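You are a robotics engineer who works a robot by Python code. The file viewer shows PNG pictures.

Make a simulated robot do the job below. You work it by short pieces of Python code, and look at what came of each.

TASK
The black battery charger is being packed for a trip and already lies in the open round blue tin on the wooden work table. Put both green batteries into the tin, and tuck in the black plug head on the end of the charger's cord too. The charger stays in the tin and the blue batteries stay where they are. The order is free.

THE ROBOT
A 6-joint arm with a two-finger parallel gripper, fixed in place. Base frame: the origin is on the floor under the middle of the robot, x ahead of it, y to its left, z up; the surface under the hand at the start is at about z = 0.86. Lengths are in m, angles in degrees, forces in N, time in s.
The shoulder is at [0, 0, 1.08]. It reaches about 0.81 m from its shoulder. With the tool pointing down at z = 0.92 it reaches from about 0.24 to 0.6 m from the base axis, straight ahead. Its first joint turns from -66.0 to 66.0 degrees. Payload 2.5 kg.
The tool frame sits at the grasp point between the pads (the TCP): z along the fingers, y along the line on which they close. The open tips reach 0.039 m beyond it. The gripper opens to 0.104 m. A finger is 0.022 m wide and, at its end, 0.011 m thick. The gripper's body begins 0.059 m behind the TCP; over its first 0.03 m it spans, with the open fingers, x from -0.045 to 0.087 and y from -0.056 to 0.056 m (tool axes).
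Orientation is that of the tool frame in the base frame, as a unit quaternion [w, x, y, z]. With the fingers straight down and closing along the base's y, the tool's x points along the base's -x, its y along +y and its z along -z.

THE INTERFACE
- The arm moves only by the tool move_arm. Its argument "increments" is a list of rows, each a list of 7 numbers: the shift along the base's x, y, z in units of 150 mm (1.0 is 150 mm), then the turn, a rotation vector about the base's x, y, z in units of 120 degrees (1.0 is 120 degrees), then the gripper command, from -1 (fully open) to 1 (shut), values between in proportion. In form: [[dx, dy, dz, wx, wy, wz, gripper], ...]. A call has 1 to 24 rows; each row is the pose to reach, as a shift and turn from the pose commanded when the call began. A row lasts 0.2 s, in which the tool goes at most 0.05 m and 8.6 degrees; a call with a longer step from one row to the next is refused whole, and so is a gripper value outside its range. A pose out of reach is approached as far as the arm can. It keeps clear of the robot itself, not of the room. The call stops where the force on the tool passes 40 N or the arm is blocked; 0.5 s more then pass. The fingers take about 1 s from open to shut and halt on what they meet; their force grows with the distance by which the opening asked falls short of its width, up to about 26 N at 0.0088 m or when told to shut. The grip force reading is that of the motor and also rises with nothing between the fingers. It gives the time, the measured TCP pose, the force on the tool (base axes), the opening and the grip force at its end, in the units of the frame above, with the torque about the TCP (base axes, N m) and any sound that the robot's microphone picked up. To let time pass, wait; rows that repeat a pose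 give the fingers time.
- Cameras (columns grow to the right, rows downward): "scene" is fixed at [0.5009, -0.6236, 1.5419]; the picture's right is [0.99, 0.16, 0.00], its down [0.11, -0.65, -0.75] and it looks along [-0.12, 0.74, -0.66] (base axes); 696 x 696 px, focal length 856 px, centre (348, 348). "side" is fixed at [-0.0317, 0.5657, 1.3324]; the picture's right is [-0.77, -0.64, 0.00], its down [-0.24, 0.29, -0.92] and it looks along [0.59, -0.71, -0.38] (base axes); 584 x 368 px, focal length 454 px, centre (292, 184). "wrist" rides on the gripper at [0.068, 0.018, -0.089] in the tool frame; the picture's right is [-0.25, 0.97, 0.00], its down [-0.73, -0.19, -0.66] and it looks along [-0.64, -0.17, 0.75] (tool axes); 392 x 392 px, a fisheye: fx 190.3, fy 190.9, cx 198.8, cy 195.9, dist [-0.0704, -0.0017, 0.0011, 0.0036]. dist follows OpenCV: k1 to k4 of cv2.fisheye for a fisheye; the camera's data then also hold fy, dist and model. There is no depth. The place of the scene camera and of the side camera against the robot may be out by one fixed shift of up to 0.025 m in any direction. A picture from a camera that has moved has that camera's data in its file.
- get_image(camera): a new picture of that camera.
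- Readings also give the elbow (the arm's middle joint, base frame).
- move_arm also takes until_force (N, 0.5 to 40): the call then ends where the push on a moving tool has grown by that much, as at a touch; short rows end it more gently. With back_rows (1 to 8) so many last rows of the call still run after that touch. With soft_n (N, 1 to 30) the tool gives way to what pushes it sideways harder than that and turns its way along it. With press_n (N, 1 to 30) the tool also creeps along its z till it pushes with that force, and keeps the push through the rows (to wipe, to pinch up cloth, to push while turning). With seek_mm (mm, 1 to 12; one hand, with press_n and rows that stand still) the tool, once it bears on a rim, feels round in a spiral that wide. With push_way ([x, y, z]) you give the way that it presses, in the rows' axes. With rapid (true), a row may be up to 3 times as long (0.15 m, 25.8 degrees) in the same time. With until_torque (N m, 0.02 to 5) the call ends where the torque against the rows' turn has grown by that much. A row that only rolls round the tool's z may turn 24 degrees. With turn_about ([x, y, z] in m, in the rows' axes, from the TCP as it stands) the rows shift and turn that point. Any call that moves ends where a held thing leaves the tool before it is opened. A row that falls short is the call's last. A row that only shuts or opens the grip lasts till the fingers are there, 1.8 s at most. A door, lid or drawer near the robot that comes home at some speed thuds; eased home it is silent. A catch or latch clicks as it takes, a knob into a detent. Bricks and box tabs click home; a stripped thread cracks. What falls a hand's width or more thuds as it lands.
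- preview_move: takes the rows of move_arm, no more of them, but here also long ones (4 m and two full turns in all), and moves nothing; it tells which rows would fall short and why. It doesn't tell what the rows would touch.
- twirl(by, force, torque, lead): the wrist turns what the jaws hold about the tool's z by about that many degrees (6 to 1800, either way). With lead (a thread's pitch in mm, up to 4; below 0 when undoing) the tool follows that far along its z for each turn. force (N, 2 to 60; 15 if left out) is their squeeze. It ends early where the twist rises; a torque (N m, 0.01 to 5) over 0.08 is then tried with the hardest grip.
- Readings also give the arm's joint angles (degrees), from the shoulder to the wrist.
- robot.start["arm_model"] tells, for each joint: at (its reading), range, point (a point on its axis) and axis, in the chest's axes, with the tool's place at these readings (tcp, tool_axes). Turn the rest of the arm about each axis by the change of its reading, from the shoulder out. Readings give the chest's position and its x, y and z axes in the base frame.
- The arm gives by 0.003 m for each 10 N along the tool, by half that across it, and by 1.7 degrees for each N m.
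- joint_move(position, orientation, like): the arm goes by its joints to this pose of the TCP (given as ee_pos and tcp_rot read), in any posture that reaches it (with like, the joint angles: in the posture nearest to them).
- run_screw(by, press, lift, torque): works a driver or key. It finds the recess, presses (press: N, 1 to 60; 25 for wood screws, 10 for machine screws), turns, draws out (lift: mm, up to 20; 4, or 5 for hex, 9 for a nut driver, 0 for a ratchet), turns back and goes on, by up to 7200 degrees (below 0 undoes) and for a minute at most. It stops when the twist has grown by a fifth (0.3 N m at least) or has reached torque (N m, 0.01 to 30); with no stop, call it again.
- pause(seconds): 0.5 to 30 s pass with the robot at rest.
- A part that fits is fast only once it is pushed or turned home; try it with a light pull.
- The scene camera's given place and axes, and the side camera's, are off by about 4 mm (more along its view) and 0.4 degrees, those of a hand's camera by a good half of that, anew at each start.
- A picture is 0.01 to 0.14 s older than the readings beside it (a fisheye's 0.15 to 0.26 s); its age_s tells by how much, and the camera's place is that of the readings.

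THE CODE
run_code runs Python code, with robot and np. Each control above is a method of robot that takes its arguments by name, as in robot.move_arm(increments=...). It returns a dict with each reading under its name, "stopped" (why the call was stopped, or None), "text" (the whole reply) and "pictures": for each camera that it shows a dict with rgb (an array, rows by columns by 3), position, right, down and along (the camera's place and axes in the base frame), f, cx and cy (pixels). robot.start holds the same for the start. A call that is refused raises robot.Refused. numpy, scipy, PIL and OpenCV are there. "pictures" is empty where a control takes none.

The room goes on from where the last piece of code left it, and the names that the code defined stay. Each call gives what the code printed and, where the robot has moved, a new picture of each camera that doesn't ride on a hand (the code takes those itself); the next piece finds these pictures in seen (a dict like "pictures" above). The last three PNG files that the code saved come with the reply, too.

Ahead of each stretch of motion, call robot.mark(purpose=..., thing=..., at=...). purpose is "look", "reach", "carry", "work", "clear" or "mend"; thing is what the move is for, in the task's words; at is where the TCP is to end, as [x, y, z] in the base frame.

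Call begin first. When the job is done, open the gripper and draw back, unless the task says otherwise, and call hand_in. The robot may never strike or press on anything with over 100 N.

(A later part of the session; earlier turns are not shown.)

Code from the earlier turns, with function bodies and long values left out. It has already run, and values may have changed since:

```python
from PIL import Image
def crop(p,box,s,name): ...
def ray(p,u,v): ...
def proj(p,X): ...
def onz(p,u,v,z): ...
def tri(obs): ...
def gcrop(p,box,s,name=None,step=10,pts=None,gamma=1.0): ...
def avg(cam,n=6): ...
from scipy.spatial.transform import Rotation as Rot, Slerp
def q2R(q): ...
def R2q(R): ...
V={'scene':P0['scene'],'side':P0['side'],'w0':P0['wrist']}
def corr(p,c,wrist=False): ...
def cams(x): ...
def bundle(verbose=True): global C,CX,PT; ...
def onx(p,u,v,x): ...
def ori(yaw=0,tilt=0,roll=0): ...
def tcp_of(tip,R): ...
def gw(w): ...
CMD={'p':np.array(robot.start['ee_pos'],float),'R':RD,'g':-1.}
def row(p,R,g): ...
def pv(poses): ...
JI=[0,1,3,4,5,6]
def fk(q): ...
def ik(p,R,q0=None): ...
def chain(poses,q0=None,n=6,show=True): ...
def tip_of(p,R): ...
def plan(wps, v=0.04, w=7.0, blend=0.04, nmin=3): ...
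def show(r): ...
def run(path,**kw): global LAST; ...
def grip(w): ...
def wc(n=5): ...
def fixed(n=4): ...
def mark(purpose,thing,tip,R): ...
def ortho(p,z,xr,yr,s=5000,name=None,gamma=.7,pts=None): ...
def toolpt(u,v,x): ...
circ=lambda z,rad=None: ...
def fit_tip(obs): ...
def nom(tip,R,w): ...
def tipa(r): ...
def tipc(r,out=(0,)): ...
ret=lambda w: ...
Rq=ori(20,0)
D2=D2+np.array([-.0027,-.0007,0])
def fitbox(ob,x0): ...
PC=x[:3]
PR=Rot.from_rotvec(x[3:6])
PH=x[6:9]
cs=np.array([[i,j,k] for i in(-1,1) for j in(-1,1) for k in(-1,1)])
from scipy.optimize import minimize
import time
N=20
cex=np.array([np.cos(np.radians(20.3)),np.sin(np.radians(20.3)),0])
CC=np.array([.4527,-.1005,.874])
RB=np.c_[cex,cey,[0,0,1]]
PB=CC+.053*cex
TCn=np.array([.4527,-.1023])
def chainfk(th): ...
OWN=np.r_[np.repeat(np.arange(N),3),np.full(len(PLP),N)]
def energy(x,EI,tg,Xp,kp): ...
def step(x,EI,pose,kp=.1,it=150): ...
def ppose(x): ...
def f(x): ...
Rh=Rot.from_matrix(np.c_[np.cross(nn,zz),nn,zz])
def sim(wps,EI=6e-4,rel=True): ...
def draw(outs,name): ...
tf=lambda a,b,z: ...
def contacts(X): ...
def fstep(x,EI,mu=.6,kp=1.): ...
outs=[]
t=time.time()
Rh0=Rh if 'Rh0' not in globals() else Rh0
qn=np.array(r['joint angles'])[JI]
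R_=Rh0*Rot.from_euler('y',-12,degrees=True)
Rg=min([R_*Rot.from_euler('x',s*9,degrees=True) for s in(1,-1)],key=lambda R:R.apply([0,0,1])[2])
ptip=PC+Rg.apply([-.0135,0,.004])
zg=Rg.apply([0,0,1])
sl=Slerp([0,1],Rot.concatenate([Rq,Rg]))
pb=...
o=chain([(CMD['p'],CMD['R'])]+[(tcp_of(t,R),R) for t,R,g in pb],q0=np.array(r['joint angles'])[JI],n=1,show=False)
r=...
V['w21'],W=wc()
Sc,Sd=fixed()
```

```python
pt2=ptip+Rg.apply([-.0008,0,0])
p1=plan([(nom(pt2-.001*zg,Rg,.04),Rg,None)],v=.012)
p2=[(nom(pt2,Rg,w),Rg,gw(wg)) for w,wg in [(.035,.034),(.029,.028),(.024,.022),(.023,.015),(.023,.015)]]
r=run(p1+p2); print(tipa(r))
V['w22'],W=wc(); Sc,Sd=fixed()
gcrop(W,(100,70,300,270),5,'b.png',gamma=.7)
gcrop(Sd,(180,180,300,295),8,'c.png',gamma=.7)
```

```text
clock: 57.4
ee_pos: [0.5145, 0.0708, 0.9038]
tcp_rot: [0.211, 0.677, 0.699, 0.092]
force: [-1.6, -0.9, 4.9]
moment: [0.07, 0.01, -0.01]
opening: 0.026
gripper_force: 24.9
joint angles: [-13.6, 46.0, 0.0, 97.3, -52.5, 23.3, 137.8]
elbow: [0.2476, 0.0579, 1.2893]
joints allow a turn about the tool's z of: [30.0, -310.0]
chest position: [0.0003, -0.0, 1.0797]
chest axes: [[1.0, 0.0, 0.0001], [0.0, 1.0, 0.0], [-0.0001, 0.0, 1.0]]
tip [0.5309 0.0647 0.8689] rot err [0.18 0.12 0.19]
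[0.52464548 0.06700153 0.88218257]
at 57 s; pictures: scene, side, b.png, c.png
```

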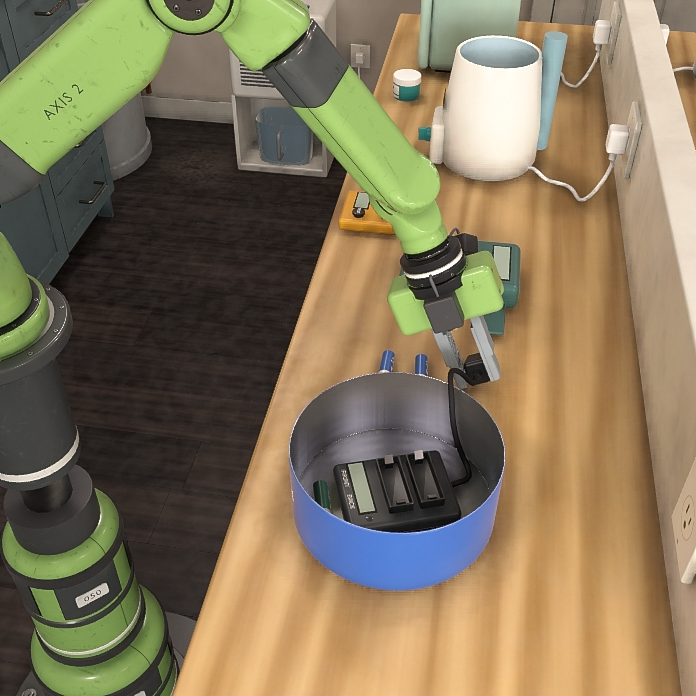

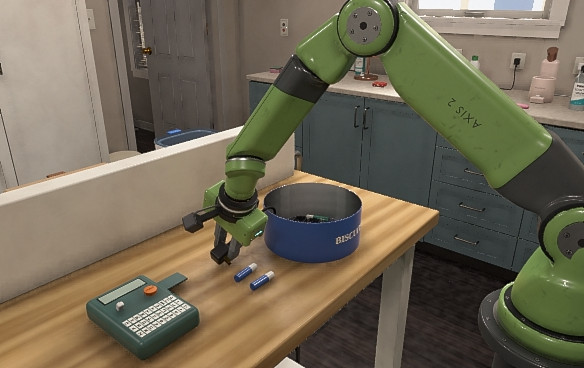

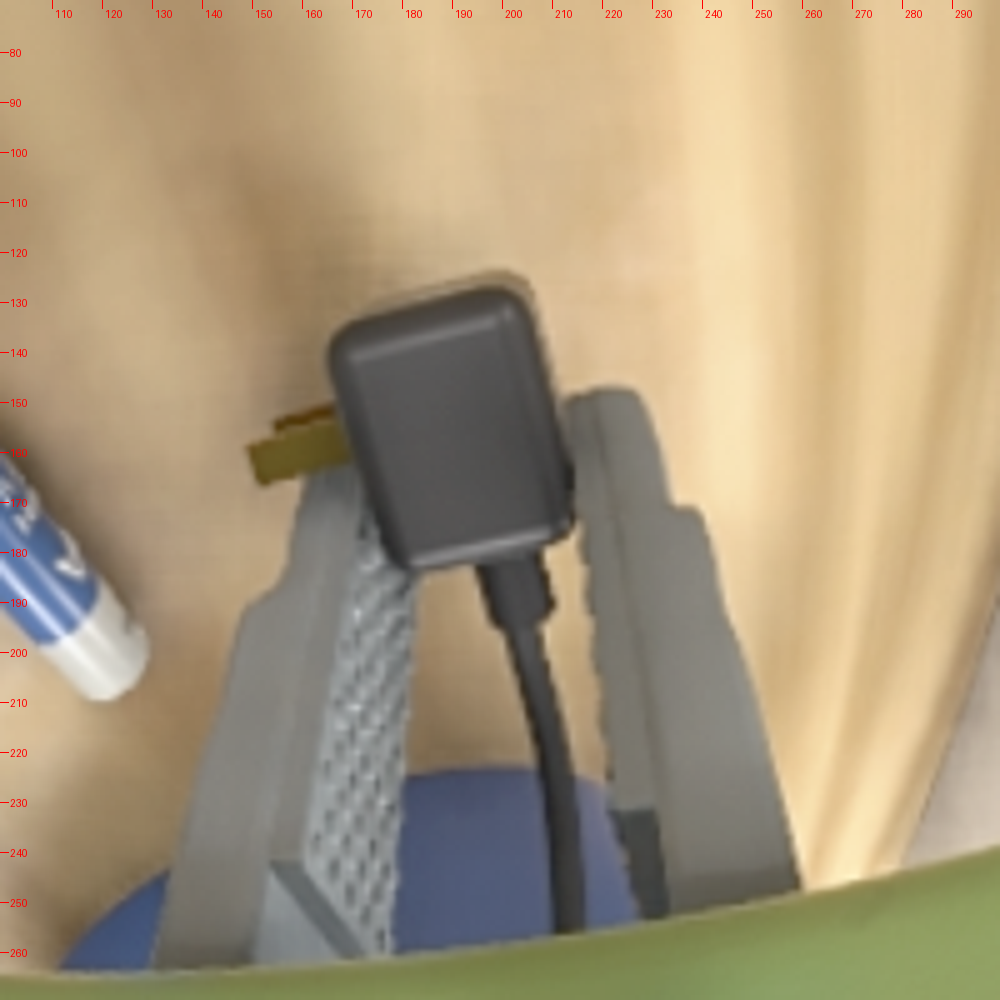

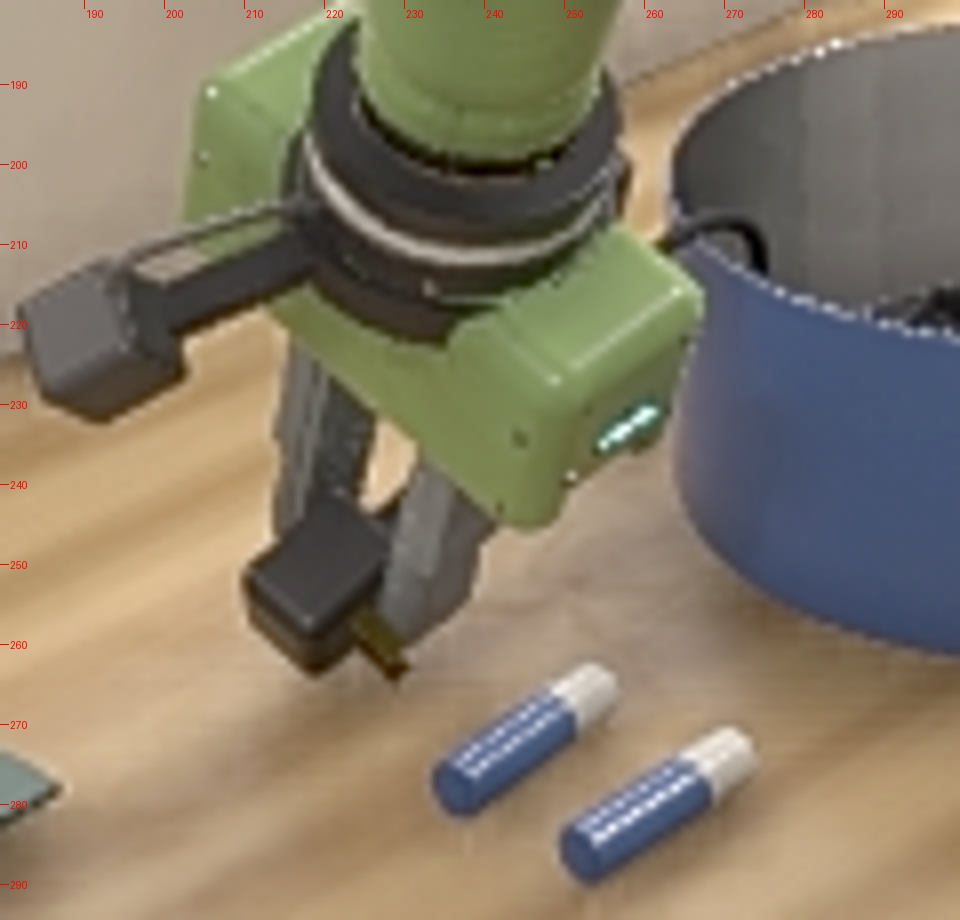

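```python
Rm_=Rg.inv()*PR; n_=Rm_.apply([0,0,1]); ax=np.cross(n_,[0,1,0]); Rrel=Rot.from_rotvec(ax/np.linalg.norm(ax)*np.arcsin(np.linalg.norm(ax)))*Rm_
OFF=np.array([-.0135,0,.004]); Rh=Rg
Rf=ori(78,0); sl=Slerp([0,1],Rot.concatenate([Rg,Rf])); print(np.degrees((Rf*Rg.inv()).as_rotvec()))
hp=lambda pc,R:(nom(np.array(pc)+R.apply(OFF),R,.026),R,None)
Ra=Rot.from_rotvec([0,-.17,0])*ori(-52,0); Rb=ori(8,0); Rc2=ori(62,0)
PF=tf(-.056,.018,0)
pb=plan([hp((.505,.06,.985),Ra),hp((.425,-.015,.99),Rb),hp(PF+[.002,.008,.968],Rc2),hp(PF+[0,0,.925],Rf)],v=.022,w=8.2,blend=.025)
o=chain([(CMD['p'],CMD['R'])]+[(tcp_of(t,R),R) for t,R,g in pb],q0=np.array(r['joint angles'])[JI],n=1,show=False)
pcs=[(t-R.apply([0,0,ret(.026)])-R.apply(OFF),R) for t,R,g in pb]
so=sim(pcs,6e-4,rel=False)
ch=[np.linalg.norm(chainfk(x.reshape(-1,3))[1][-1]-PB) for x in so]
print(len(pb)); print(np.c_[np.array([p for p,R in pcs]).round(3),np.round(ch,3),o.round(0)])
x=so[-1]
for z in np.linspace(.925,.90,12): x=step(x,6e-4,(PF+[0,0,z],Rf*Rrel),kp=.3)
xl=x.copy()
for _ in range(35): x=fstep(x,6e-4)
print(ppose(x)[0],chainfk(x.reshape(-1,3))[2][:,2].max())
draw([[so[6],so[12],so[18],xl,x]],'a.png')
tt=PF+Rf.apply(OFF); print([np.linalg.norm((tt+Rf.apply([sx*.0125,.013+.0145+.003,0]))[:2]-TCn).round(4) for sx in(-1,1)])
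```

```text
[-34.39762322  18.14081724 162.10045823]
23
[[   0.522    0.08     0.891    0.141  -13.      45.      97.     -46.      24.     128.       0.   ]
 [   0.519    0.077    0.907    0.141  -11.      43.      96.     -34.      27.     107.       0.   ]
 [   0.515    0.072    0.928    0.146  -10.      41.      93.     -23.      34.      85.       0.   ]
 [   0.511    0.068    0.949    0.153   -8.      39.      89.     -18.      42.      67.       0.   ]
 [   0.507    0.063    0.969    0.162   -7.      39.      85.     -17.      52.      52.       0.   ]
 [   0.5      0.056    0.982    0.166   -6.      38.      82.     -17.      58.      40.       0.   ]
 [   0.49     0.047    0.986    0.164   -4.      37.      83.     -16.      60.      30.       0.   ]
 [   0.479    0.037    0.986    0.159   -3.      36.      85.     -16.      61.      20.       0.   ]
 [   0.468    0.027    0.987    0.155   -2.      35.      86.     -15.      62.      10.       0.   ]
 [   0.457    0.017    0.988    0.153   -1.      35.      87.     -16.      63.       0.       0.   ]
 [   0.447    0.007    0.988    0.151   -0.      34.      89.     -16.      64.      -9.       0.   ]
 [   0.436   -0.003    0.989    0.15     1.      33.      90.     -17.      65.     -18.       0.   ]
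 [   0.427   -0.014    0.989    0.149    2.      32.      91.     -18.      66.     -27.       0.   ]
 [   0.421   -0.026    0.987    0.146    3.      32.      93.     -18.      65.     -36.       0.   ]
 [   0.416   -0.039    0.984    0.142    4.      31.      95.     -17.      64.     -45.       0.   ]
 [   0.411   -0.051    0.981    0.139    6.      31.      96.     -17.      62.     -54.       0.   ]
 [   0.407   -0.064    0.977    0.137    8.      30.      98.     -16.      61.     -63.       0.   ]
 [   0.403   -0.076    0.974    0.136    9.      30.      99.     -16.      60.     -73.       0.   ]
 [   0.399   -0.088    0.97     0.136   11.      30.     100.     -16.      58.     -82.       0.   ]
 [   0.396   -0.097    0.96     0.133   12.      31.     101.     -15.      56.     -91.       0.   ]
 [   0.395   -0.101    0.944    0.125   13.      32.     103.     -14.      52.     -97.       0.   ]
 [   0.394   -0.104    0.931    0.12    13.      33.     104.     -13.      50.    -102.       0.   ]
 [   0.394   -0.105    0.925    0.118   13.      34.     104.     -13.      48.    -104.       0.   ]]
[ 0.37476452 -0.095786    0.87669236] 0.9137795912974694
[np.float64(0.0882), np.float64(0.0885)]
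at 57 s; pictures: a.png
```

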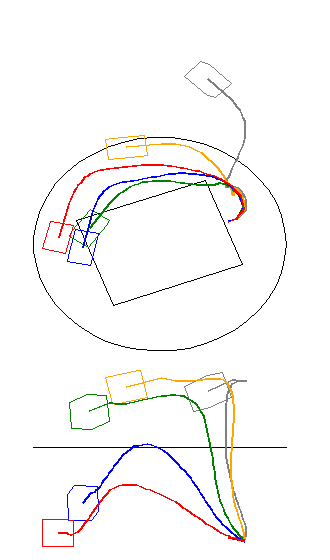

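```python
mark('carry','black plug head',hp(PF+[0,0,.90],Rf)[0],Rf)
pb=plan([hp((.505,.06,.985),Ra),hp((.428,-.018,.99),Rb),hp(PF+[.009,.008,.97],Rc2),hp(PF+[.004,0,.925],Rf)],v=.022,w=8.2,blend=.025)
r=run(pb); print(tipa(r))
V['w23'],W=wc(); Sc,Sd=fixed()
gcrop(Sc,(260,340,530,600),4,'a.png',gamma=.7,step=20)
gcrop(W,(0,0,392,392),2.5,'b.png',step=20,gamma=.7)
gcrop(Sd,(245,135,395,270),7,'c.png',gamma=.6)
```

```text
clock: 62.6
ee_pos: [0.4, -0.0929, 0.9445]
tcp_rot: [0.001, -0.628, 0.778, 0.0]
force: [1.3, 0.2, -0.6]
moment: [0.02, -0.02, 0.0]
opening: 0.0263
gripper_force: 24.9
joint angles: [13.0, 34.7, 0.0, 103.6, -12.6, 48.5, -103.6]
elbow: [0.2051, -0.0486, 1.334]
joints allow a turn about the tool's z of: [270.0, -70.0]
chest position: [0.0004, -0.0, 1.0797]
chest axes: [[1.0, 0.0, 0.0], [0.0, 1.0, 0.0], [0.0, 0.0, 1.0]]
tip [ 0.4001 -0.0929  0.9055] rot err [ 0.07 -0.09 -0.18]
[ 0.40003773 -0.09286955  0.92026305]
at 63 s; pictures: scene, side, a.png, b.png, c.png
```

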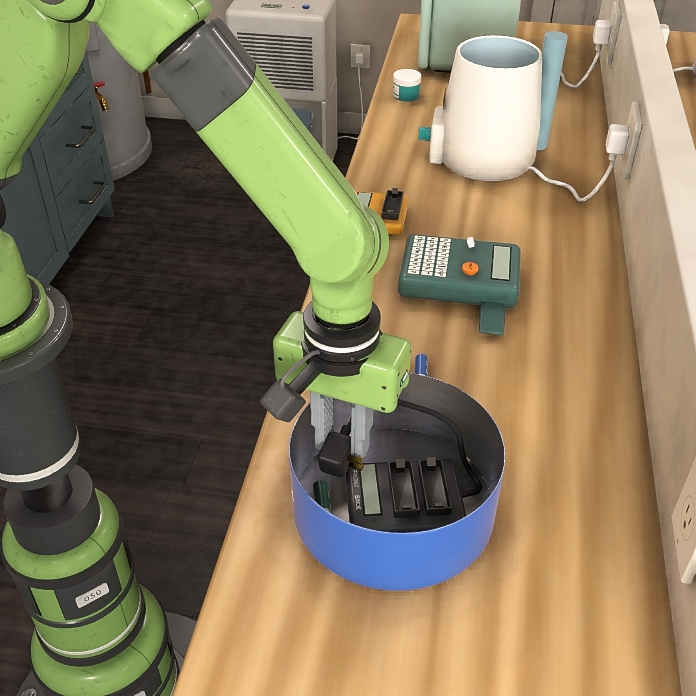

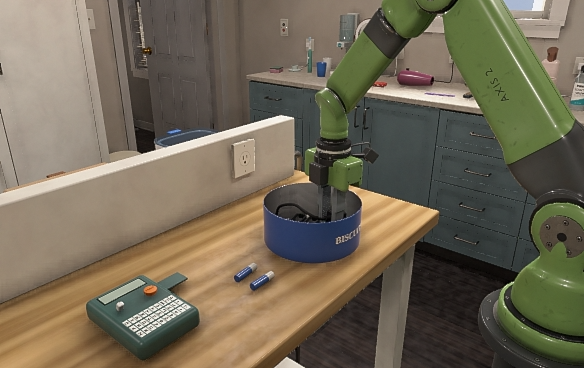

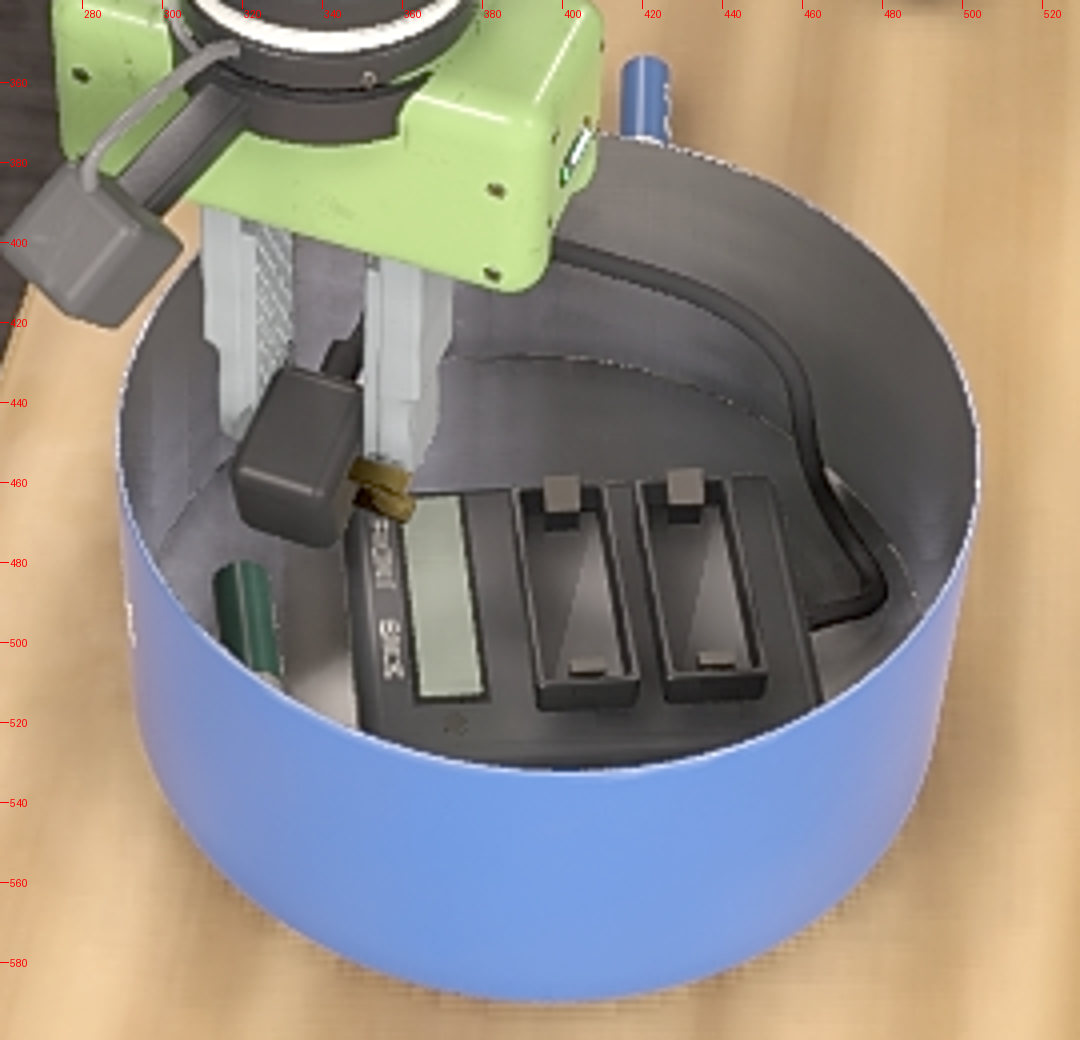

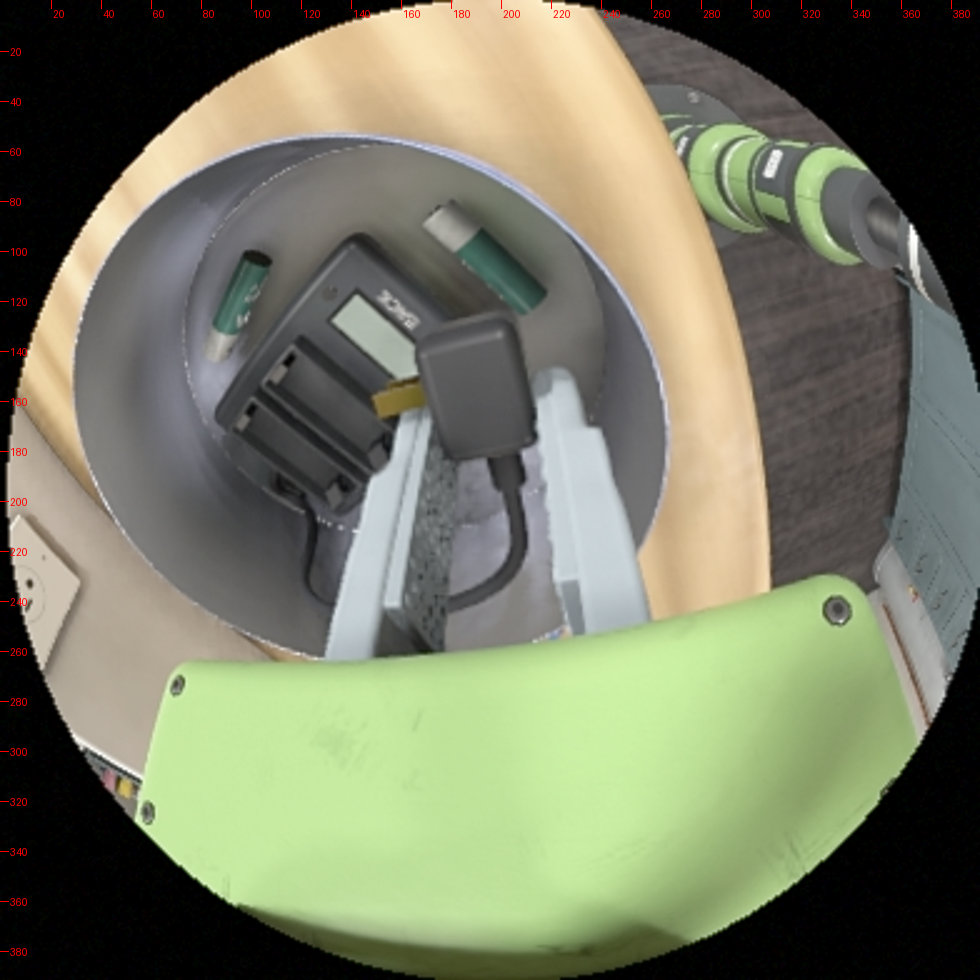

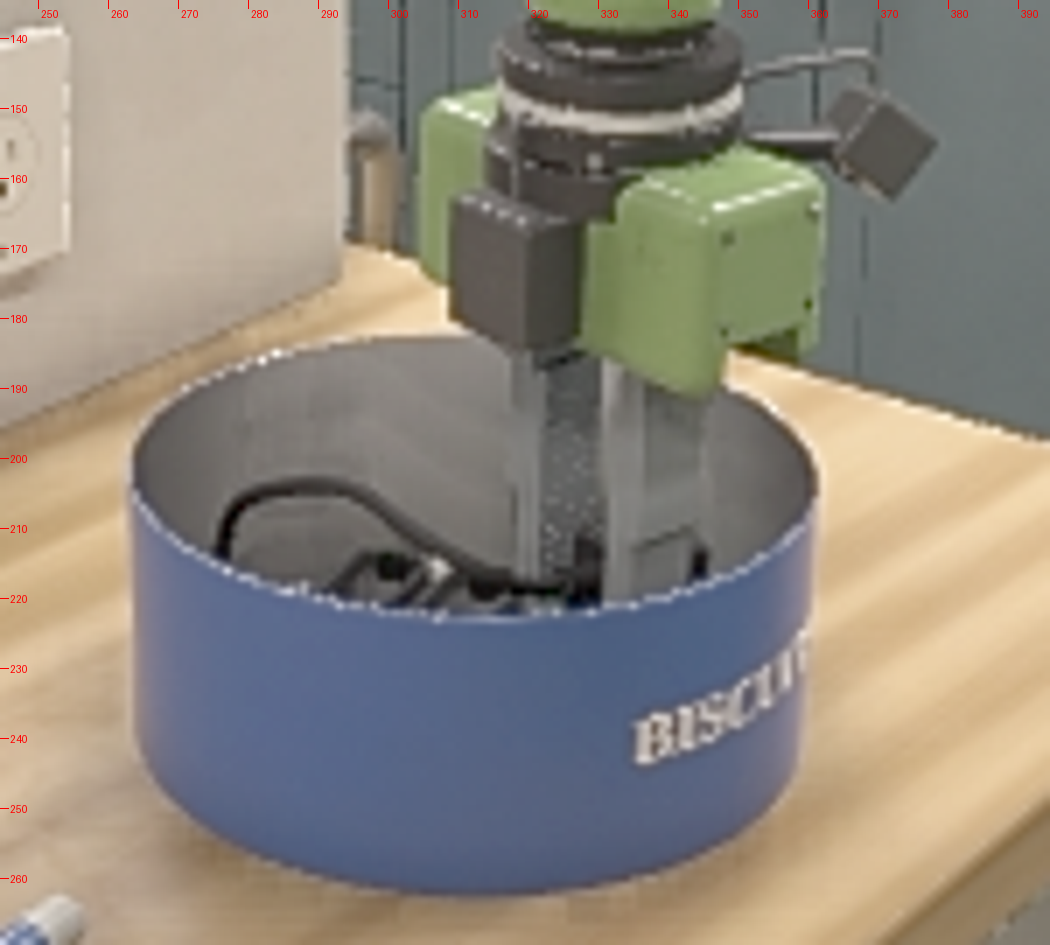

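```python
Rn=q2R(r['tcp_rot']); pcn=tipa(r)-Rn.apply(OFF); pc8=pcn+(Rn*Rrel).apply(cs*PH)
pp=np.r_[circ(.88),tipc(r,(0,.011)),pc8]
a=ortho(Sc,.880,(.34,.57),(-.22,.01),s=3000,pts=pp); b=ortho(W,.880,(.34,.57),(-.22,.01),s=3000,pts=pp)
im=Image.new('RGB',(1380,690)); im.paste(a,(0,0)); im.paste(b,(690,0)); im.save('a.png')
print('g2 end',tri([(Sc,319.5,485),(W,214,120)]),onz(W,175,85,.871),'cord top',tri([(Sc,440,415),(Sd,285,204)]))
gcrop(Sc,(290,400,400,520),8,'b.png',gamma=.7,pts=proj(Sc,pc8))
```

```text
g2 end (array([ 0.37989774, -0.09959597,  0.86845399]), [0.0014, 0.0014]) [ 0.39553232 -0.14489166  0.871     ] cord top (array([ 0.48774932, -0.05835909,  0.94221149]), [0.0013, 0.0013])
at 63 s; pictures: a.png, b.png
```

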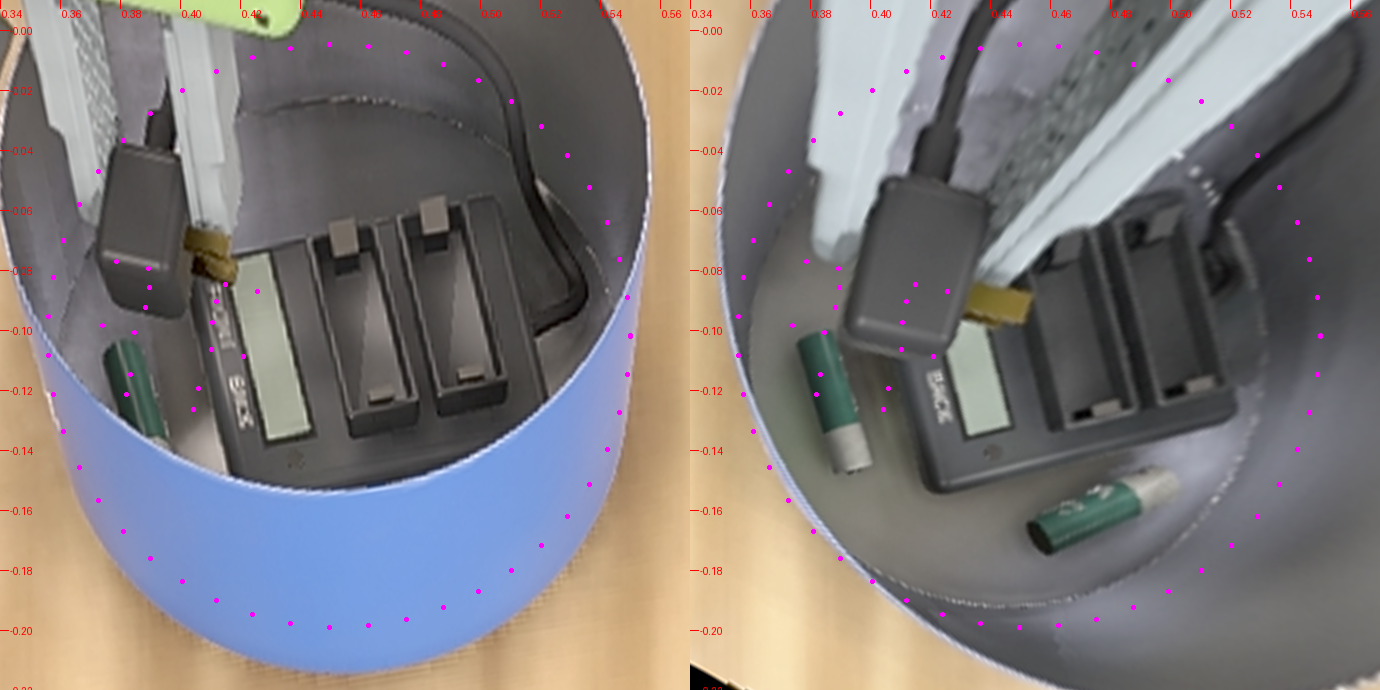

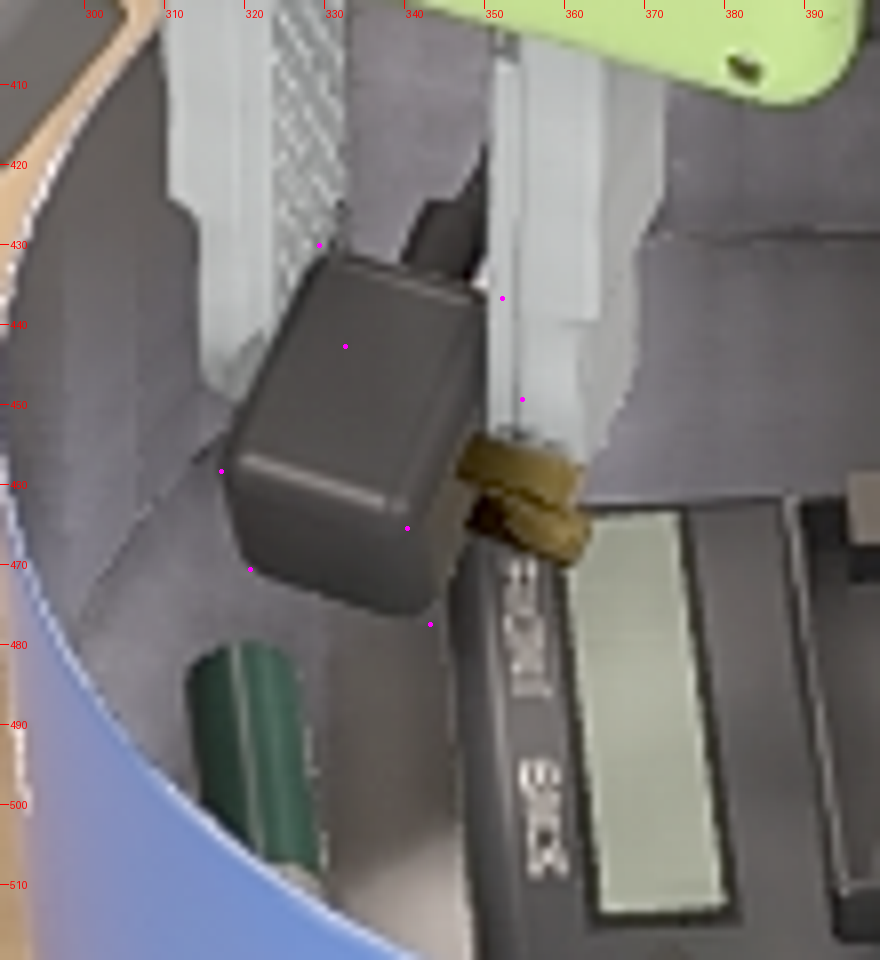

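```python
a0=20.3;C0=CC.copy(); x=so[-1].copy()
for s in np.linspace(0,1,10):
    a=np.radians(a0+(11.5-a0)*s); cex=np.array([np.cos(a),np.sin(a),0]);cey=np.array([-cex[1],cex[0],0]); CC=C0+(np.array([.463,-.106,.874])-C0)*s; RB=np.c_[cex,cey,[0,0,1]]; PB=CC+.053*cex
    for _ in range(2): x=step(x,2e-3,(pcn,Rn*Rrel),kp=.3)
xn=x.copy(); X=chainfk(x.reshape(-1,3))[2]
gcrop(Sc,(280,360,510,560),4,'b.png',gamma=.7,step=20,pts=proj(Sc,X))
outs=[]
for dx,dy,H,zf in[(-.003,0,78,.895),(-.002,.008,75,.895),(.004,.03,58,.892)]:
  for EI in(1e-3,2.5e-3):
    x=xn.copy(); pe=np.array([pcn[0]+dx,pcn[1]+dy,zf])
    for s in np.linspace(0,1,14): x=step(x,EI,(pcn+(pe-pcn)*s,ori(78+(H-78)*s,0)*Rrel),kp=.3)
    xl=x.copy()
    for _ in range(40): x=fstep(x,EI,mu=.5,kp=2.)
    X=chainfk(x.reshape(-1,3))[2];p,R=ppose(x);print(dx,dy,EI,p.round(3),R.as_euler('ZYX',degrees=True).round(0),X[:,2].max().round(3))
  outs.append([xn,xl,x])
draw(outs,'a.png')
```

```text
-0.003 0 0.001 [ 0.378 -0.094  0.879] [-107.   -1.   67.] 0.91
-0.003 0 0.0025 [ 0.374 -0.094  0.875] [-95.  -0.  -0.] 0.884
-0.002 0.008 0.001 [ 0.379 -0.085  0.879] [-112.   -1.   72.] 0.912
-0.002 0.008 0.0025 [ 0.379 -0.086  0.88 ] [-102.   -0.   38.] 0.903
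0.004 0.03 0.001 [ 0.385 -0.062  0.877] [-125.   -0.   89.] 0.916
0.004 0.03 0.0025 [ 0.385 -0.062  0.878] [-122.   -1.   80.] 0.916
at 63 s; pictures: b.png, a.png
```

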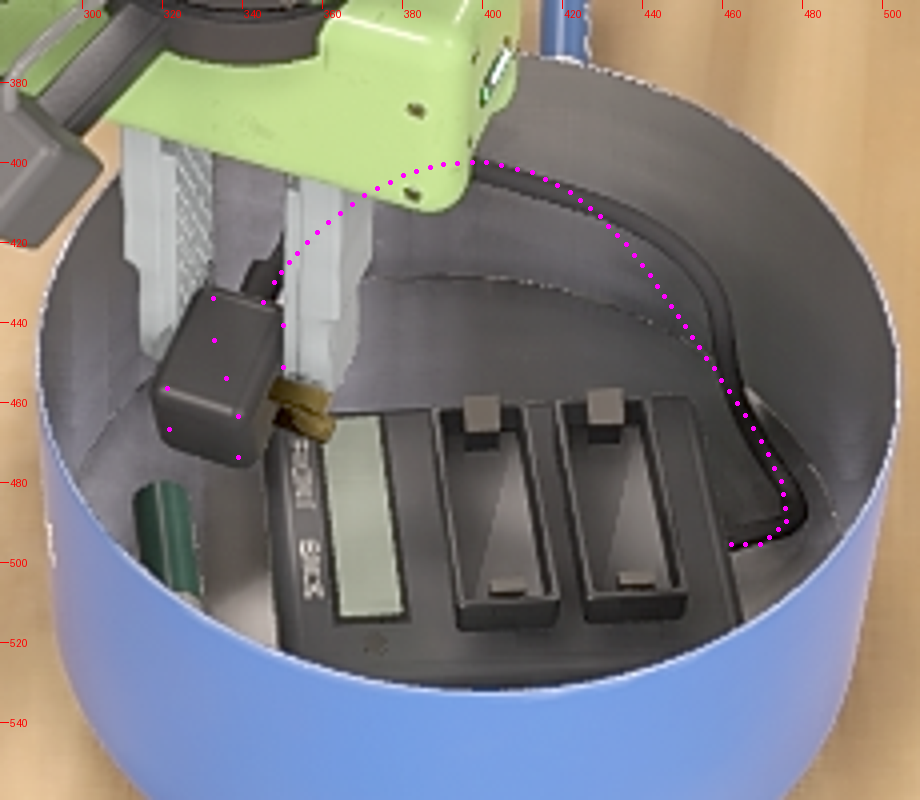

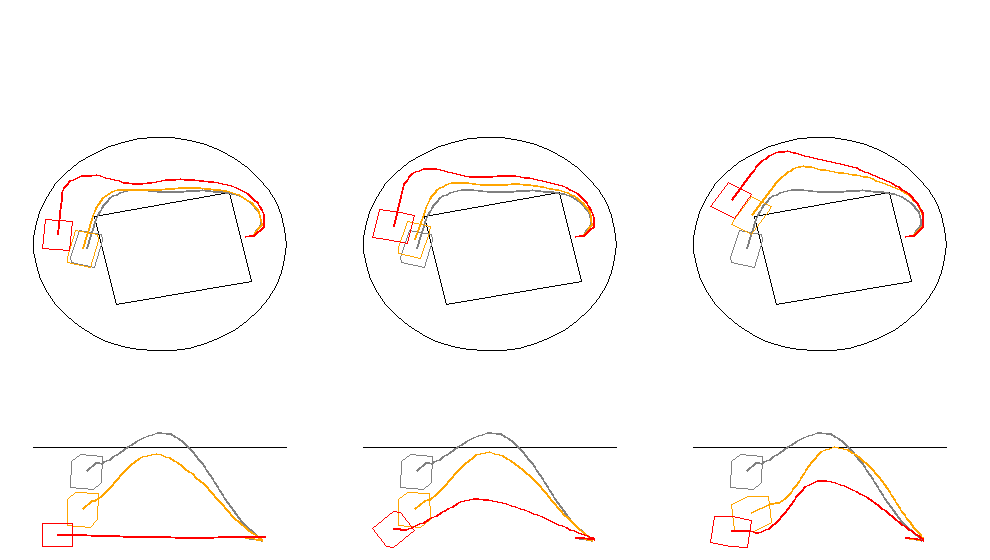

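```python
Rf2=ori(74,0); tend=nom((.3985,-.084,.887),Rf2,.026)
mark('carry','black plug head',tend,Rf2)
r=run(plan([(nom((.3985,-.084,.905),Rf2,.026),Rf2,None),(tend,Rf2,None)],v=.005,blend=.004),until_force=2.5); print(tipa(r))
V['w24'],W=wc(); Sc,Sd=fixed()
gcrop(Sc,(260,340,530,600),4,'a.png',gamma=.7,step=20)
gcrop(W,(0,0,392,392),2.5,'b.png',step=20,gamma=.7)
```

```text
clock: 65.0
ee_pos: [0.3979, -0.0836, 0.9152]
tcp_rot: [0.001, -0.602, 0.798, 0.001]
force: [-0.8, -0.7, 0.6]
moment: [-0.03, 0.0, -0.03]
opening: 0.0263
gripper_force: 24.8
joint angles: [12.1, 37.7, 0.0, 105.6, -10.9, 42.6, -97.3]
elbow: [0.2189, -0.0458, 1.3248]
joints allow a turn about the tool's z of: [270.0, -70.0]
chest position: [0.0004, -0.0, 1.0797]
chest axes: [[1.0, 0.0, 0.0], [0.0, 1.0, 0.0], [0.0, 0.0, 1.0]]
stopped in row 9: the force on the tool changed by as much as was asked; the commanded pose now lies on the row's line, as far along as the tool got
tip [ 0.3979 -0.0835  0.8762] rot err [0. 0. 0.]
[ 0.39790951 -0.08353208  0.8909631 ]
at 65 s; pictures: scene, side, a.png, b.png
```

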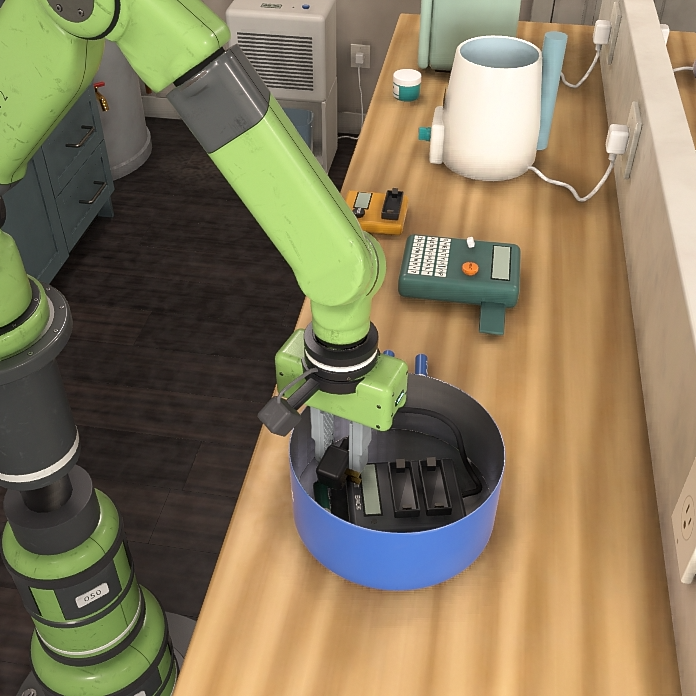

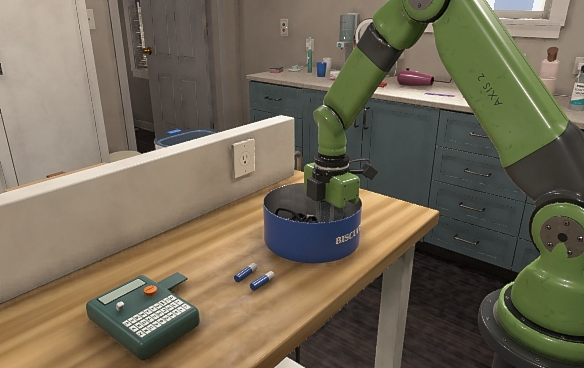

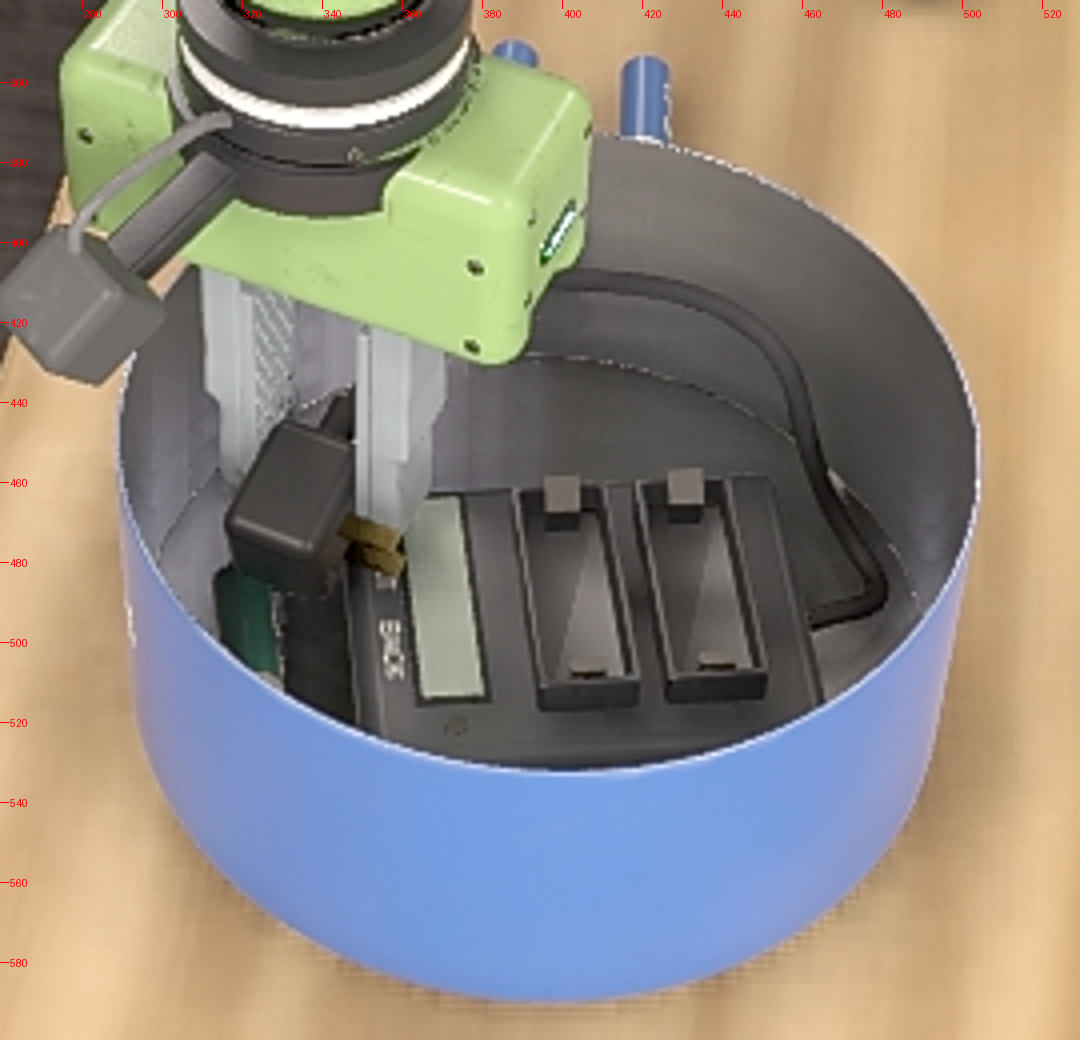

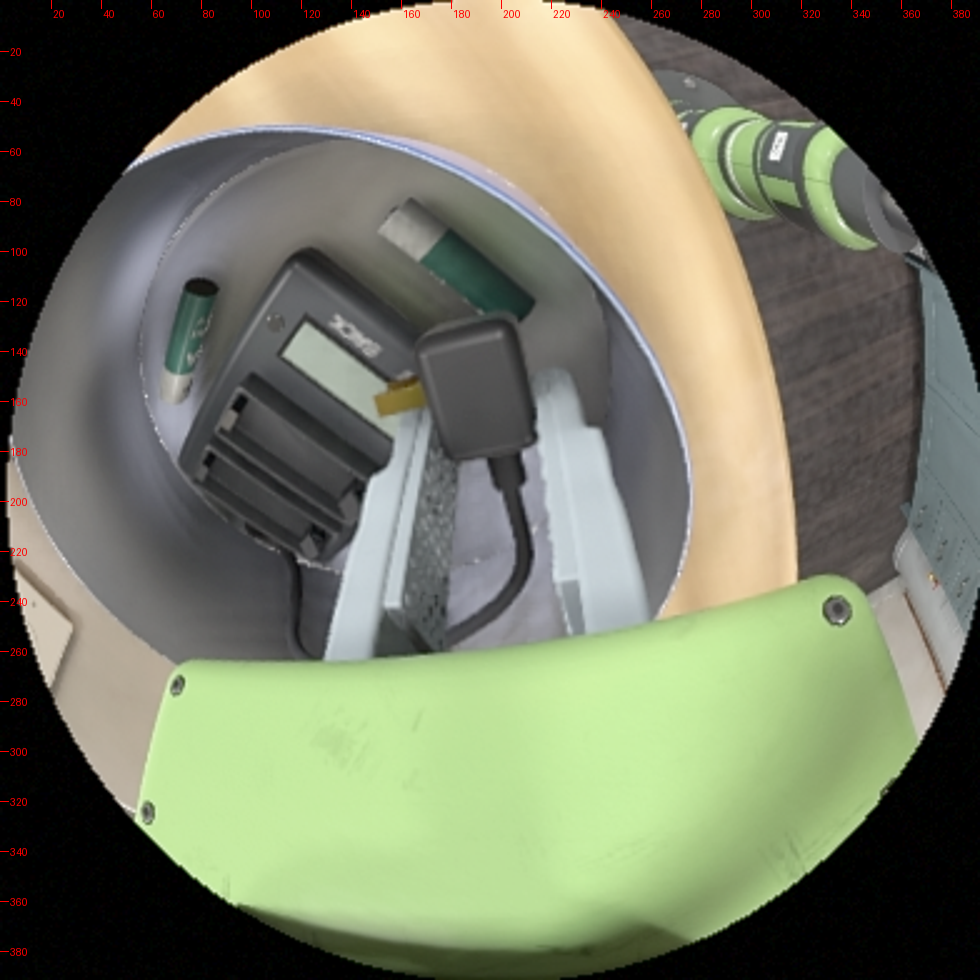

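```python
CMD.update(p=np.array([.3985,-.084,.9156]),R=Rf2)
t0=tip_of(CMD['p'],Rf2); inw=-Rf2.apply([0,1,0])
mark('clear','black plug head',(.39,-.085,1.08),Rf2)
r=run([(t0+.001*inw,Rf2,gw(.028)),(t0+.002*inw+[0,0,.001],Rf2,gw(.033)),(t0+.003*inw+[0,0,.002],Rf2,gw(.038)),(t0+.003*inw+[0,0,.004],Rf2,gw(.038)),(t0+.003*inw+[0,0,.010],Rf2,gw(.038)),(t0+.003*inw+[0,0,.018],Rf2,gw(.038)),(t0+.003*inw+[0,0,.026],Rf2,gw(.038)),(t0+.003*inw+[0,0,.032],Rf2,gw(.038))]); print(tipa(r))
V['w25'],W=wc(); Sc,Sd=fixed()
gcrop(Sc,(260,340,530,600),4,'a.png',gamma=.7,step=20)
gcrop(W,(0,0,392,392),2.5,'b.png',step=20,gamma=.7)
```

```text
clock: 66.9
ee_pos: [0.4003, -0.0851, 0.9473]
tcp_rot: [0.001, -0.602, 0.798, 0.001]
force: [-0.4, 0.5, 0.4]
moment: [-0.05, 0.03, 0.01]
opening: 0.0376
gripper_force: 0.2
joint angles: [12.0, 34.1, 0.0, 103.7, -12.7, 49.1, -99.0]
elbow: [0.2036, -0.0408, 1.3393]
joints allow a turn about the tool's z of: [270.0, -70.0]
chest position: [0.0004, -0.0, 1.0797]
chest axes: [[1.0, 0.0, 0.0], [0.0, 1.0, 0.0], [0.0, 0.0, 1.0]]
tip [ 0.4003 -0.085   0.9083] rot err [ 0.16 -0.02  0.06]
[ 0.40031035 -0.08502607  0.92091611]
at 67 s; pictures: scene, side, a.png, b.png
```

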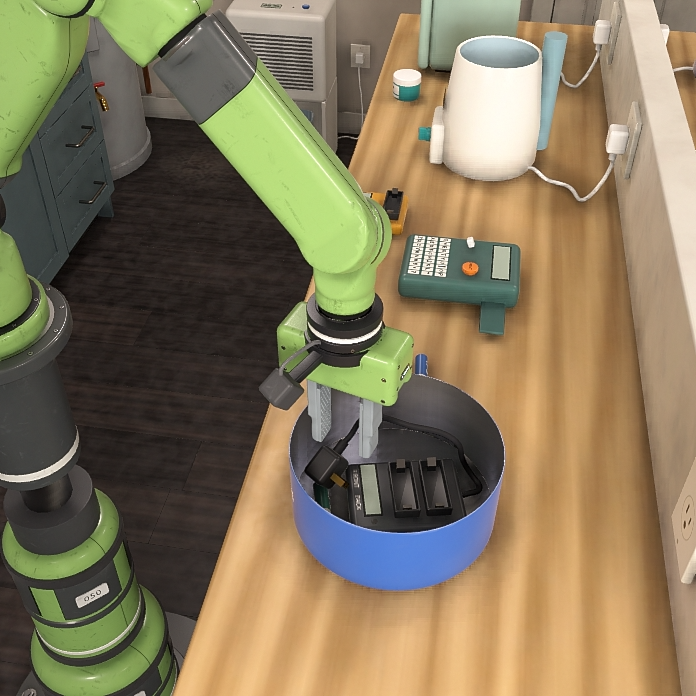

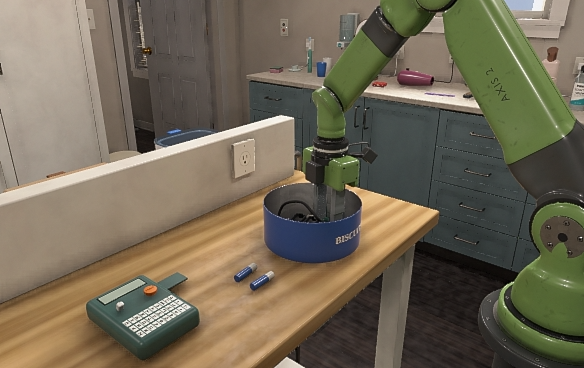

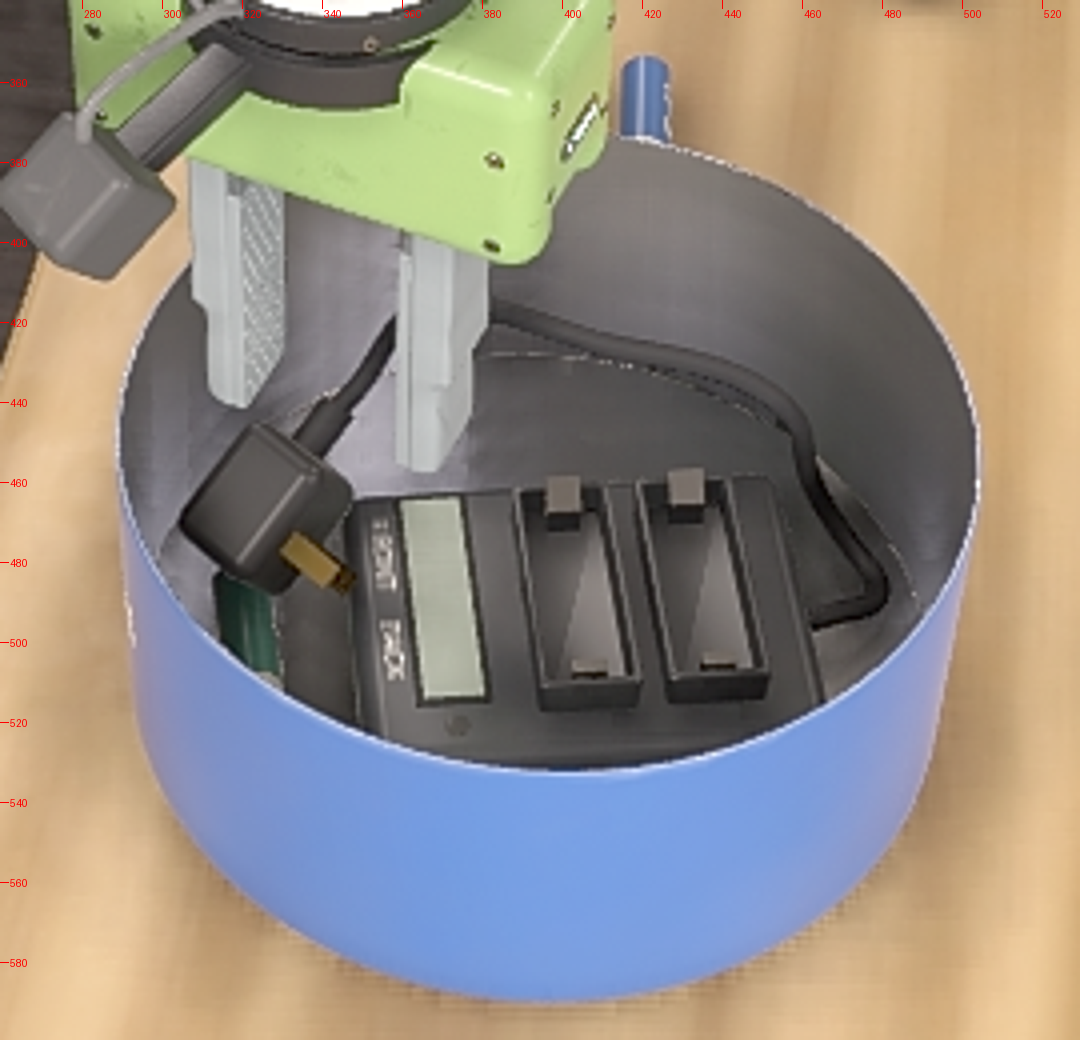

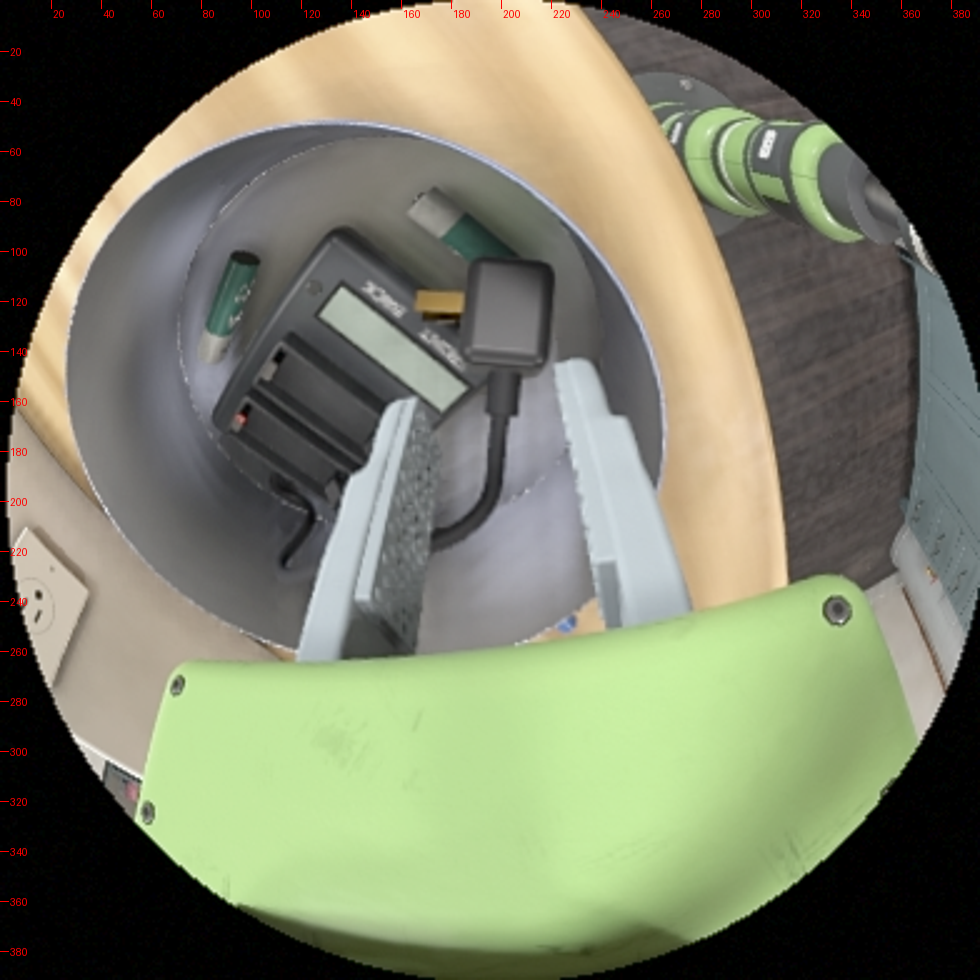

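```python
t0=tip_of(CMD['p'],Rf2)
r=run(plan([(t0+[0,0,.065],Rf2,None),((.39,-.085,1.08),Rf2,.104)],v=.032)); print(tipa(r))
V['w26'],W=wc(); Sc,Sd=fixed()
gcrop(Sc,(260,340,530,600),4,'a.png',gamma=.7,step=20)
gcrop(W,(100,20,270,190),6,'b.png',step=10,gamma=.7)
gcrop(Sd,(225,165,375,300),7,'c.png',gamma=.6)
```

```text
clock: 69.0
ee_pos: [0.3884, -0.0865, 1.1176]
tcp_rot: [0.001, -0.602, 0.799, 0.0]
force: [0.0, -0.5, -0.2]
moment: [0.0, -0.03, 0.0]
opening: 0.1041
gripper_force: 0.1
joint angles: [12.4, 18.8, 0.0, 89.2, -24.8, 85.4, -111.1]
elbow: [0.13, -0.0265, 1.3871]
joints allow a turn about the tool's z of: [280.0, -60.0]
chest position: [0.0004, -0.0, 1.0797]
chest axes: [[1.0, 0.0, 0.0], [0.0, 1.0, 0.0], [0.0, 0.0, 1.0]]
tip [ 0.3885 -0.0865  1.0786] rot err [ 0.07 -0.09 -0.01]
[ 0.3884623  -0.08645306  1.07858108]
at 69 s; pictures: scene, side, a.png, b.png, c.png
```

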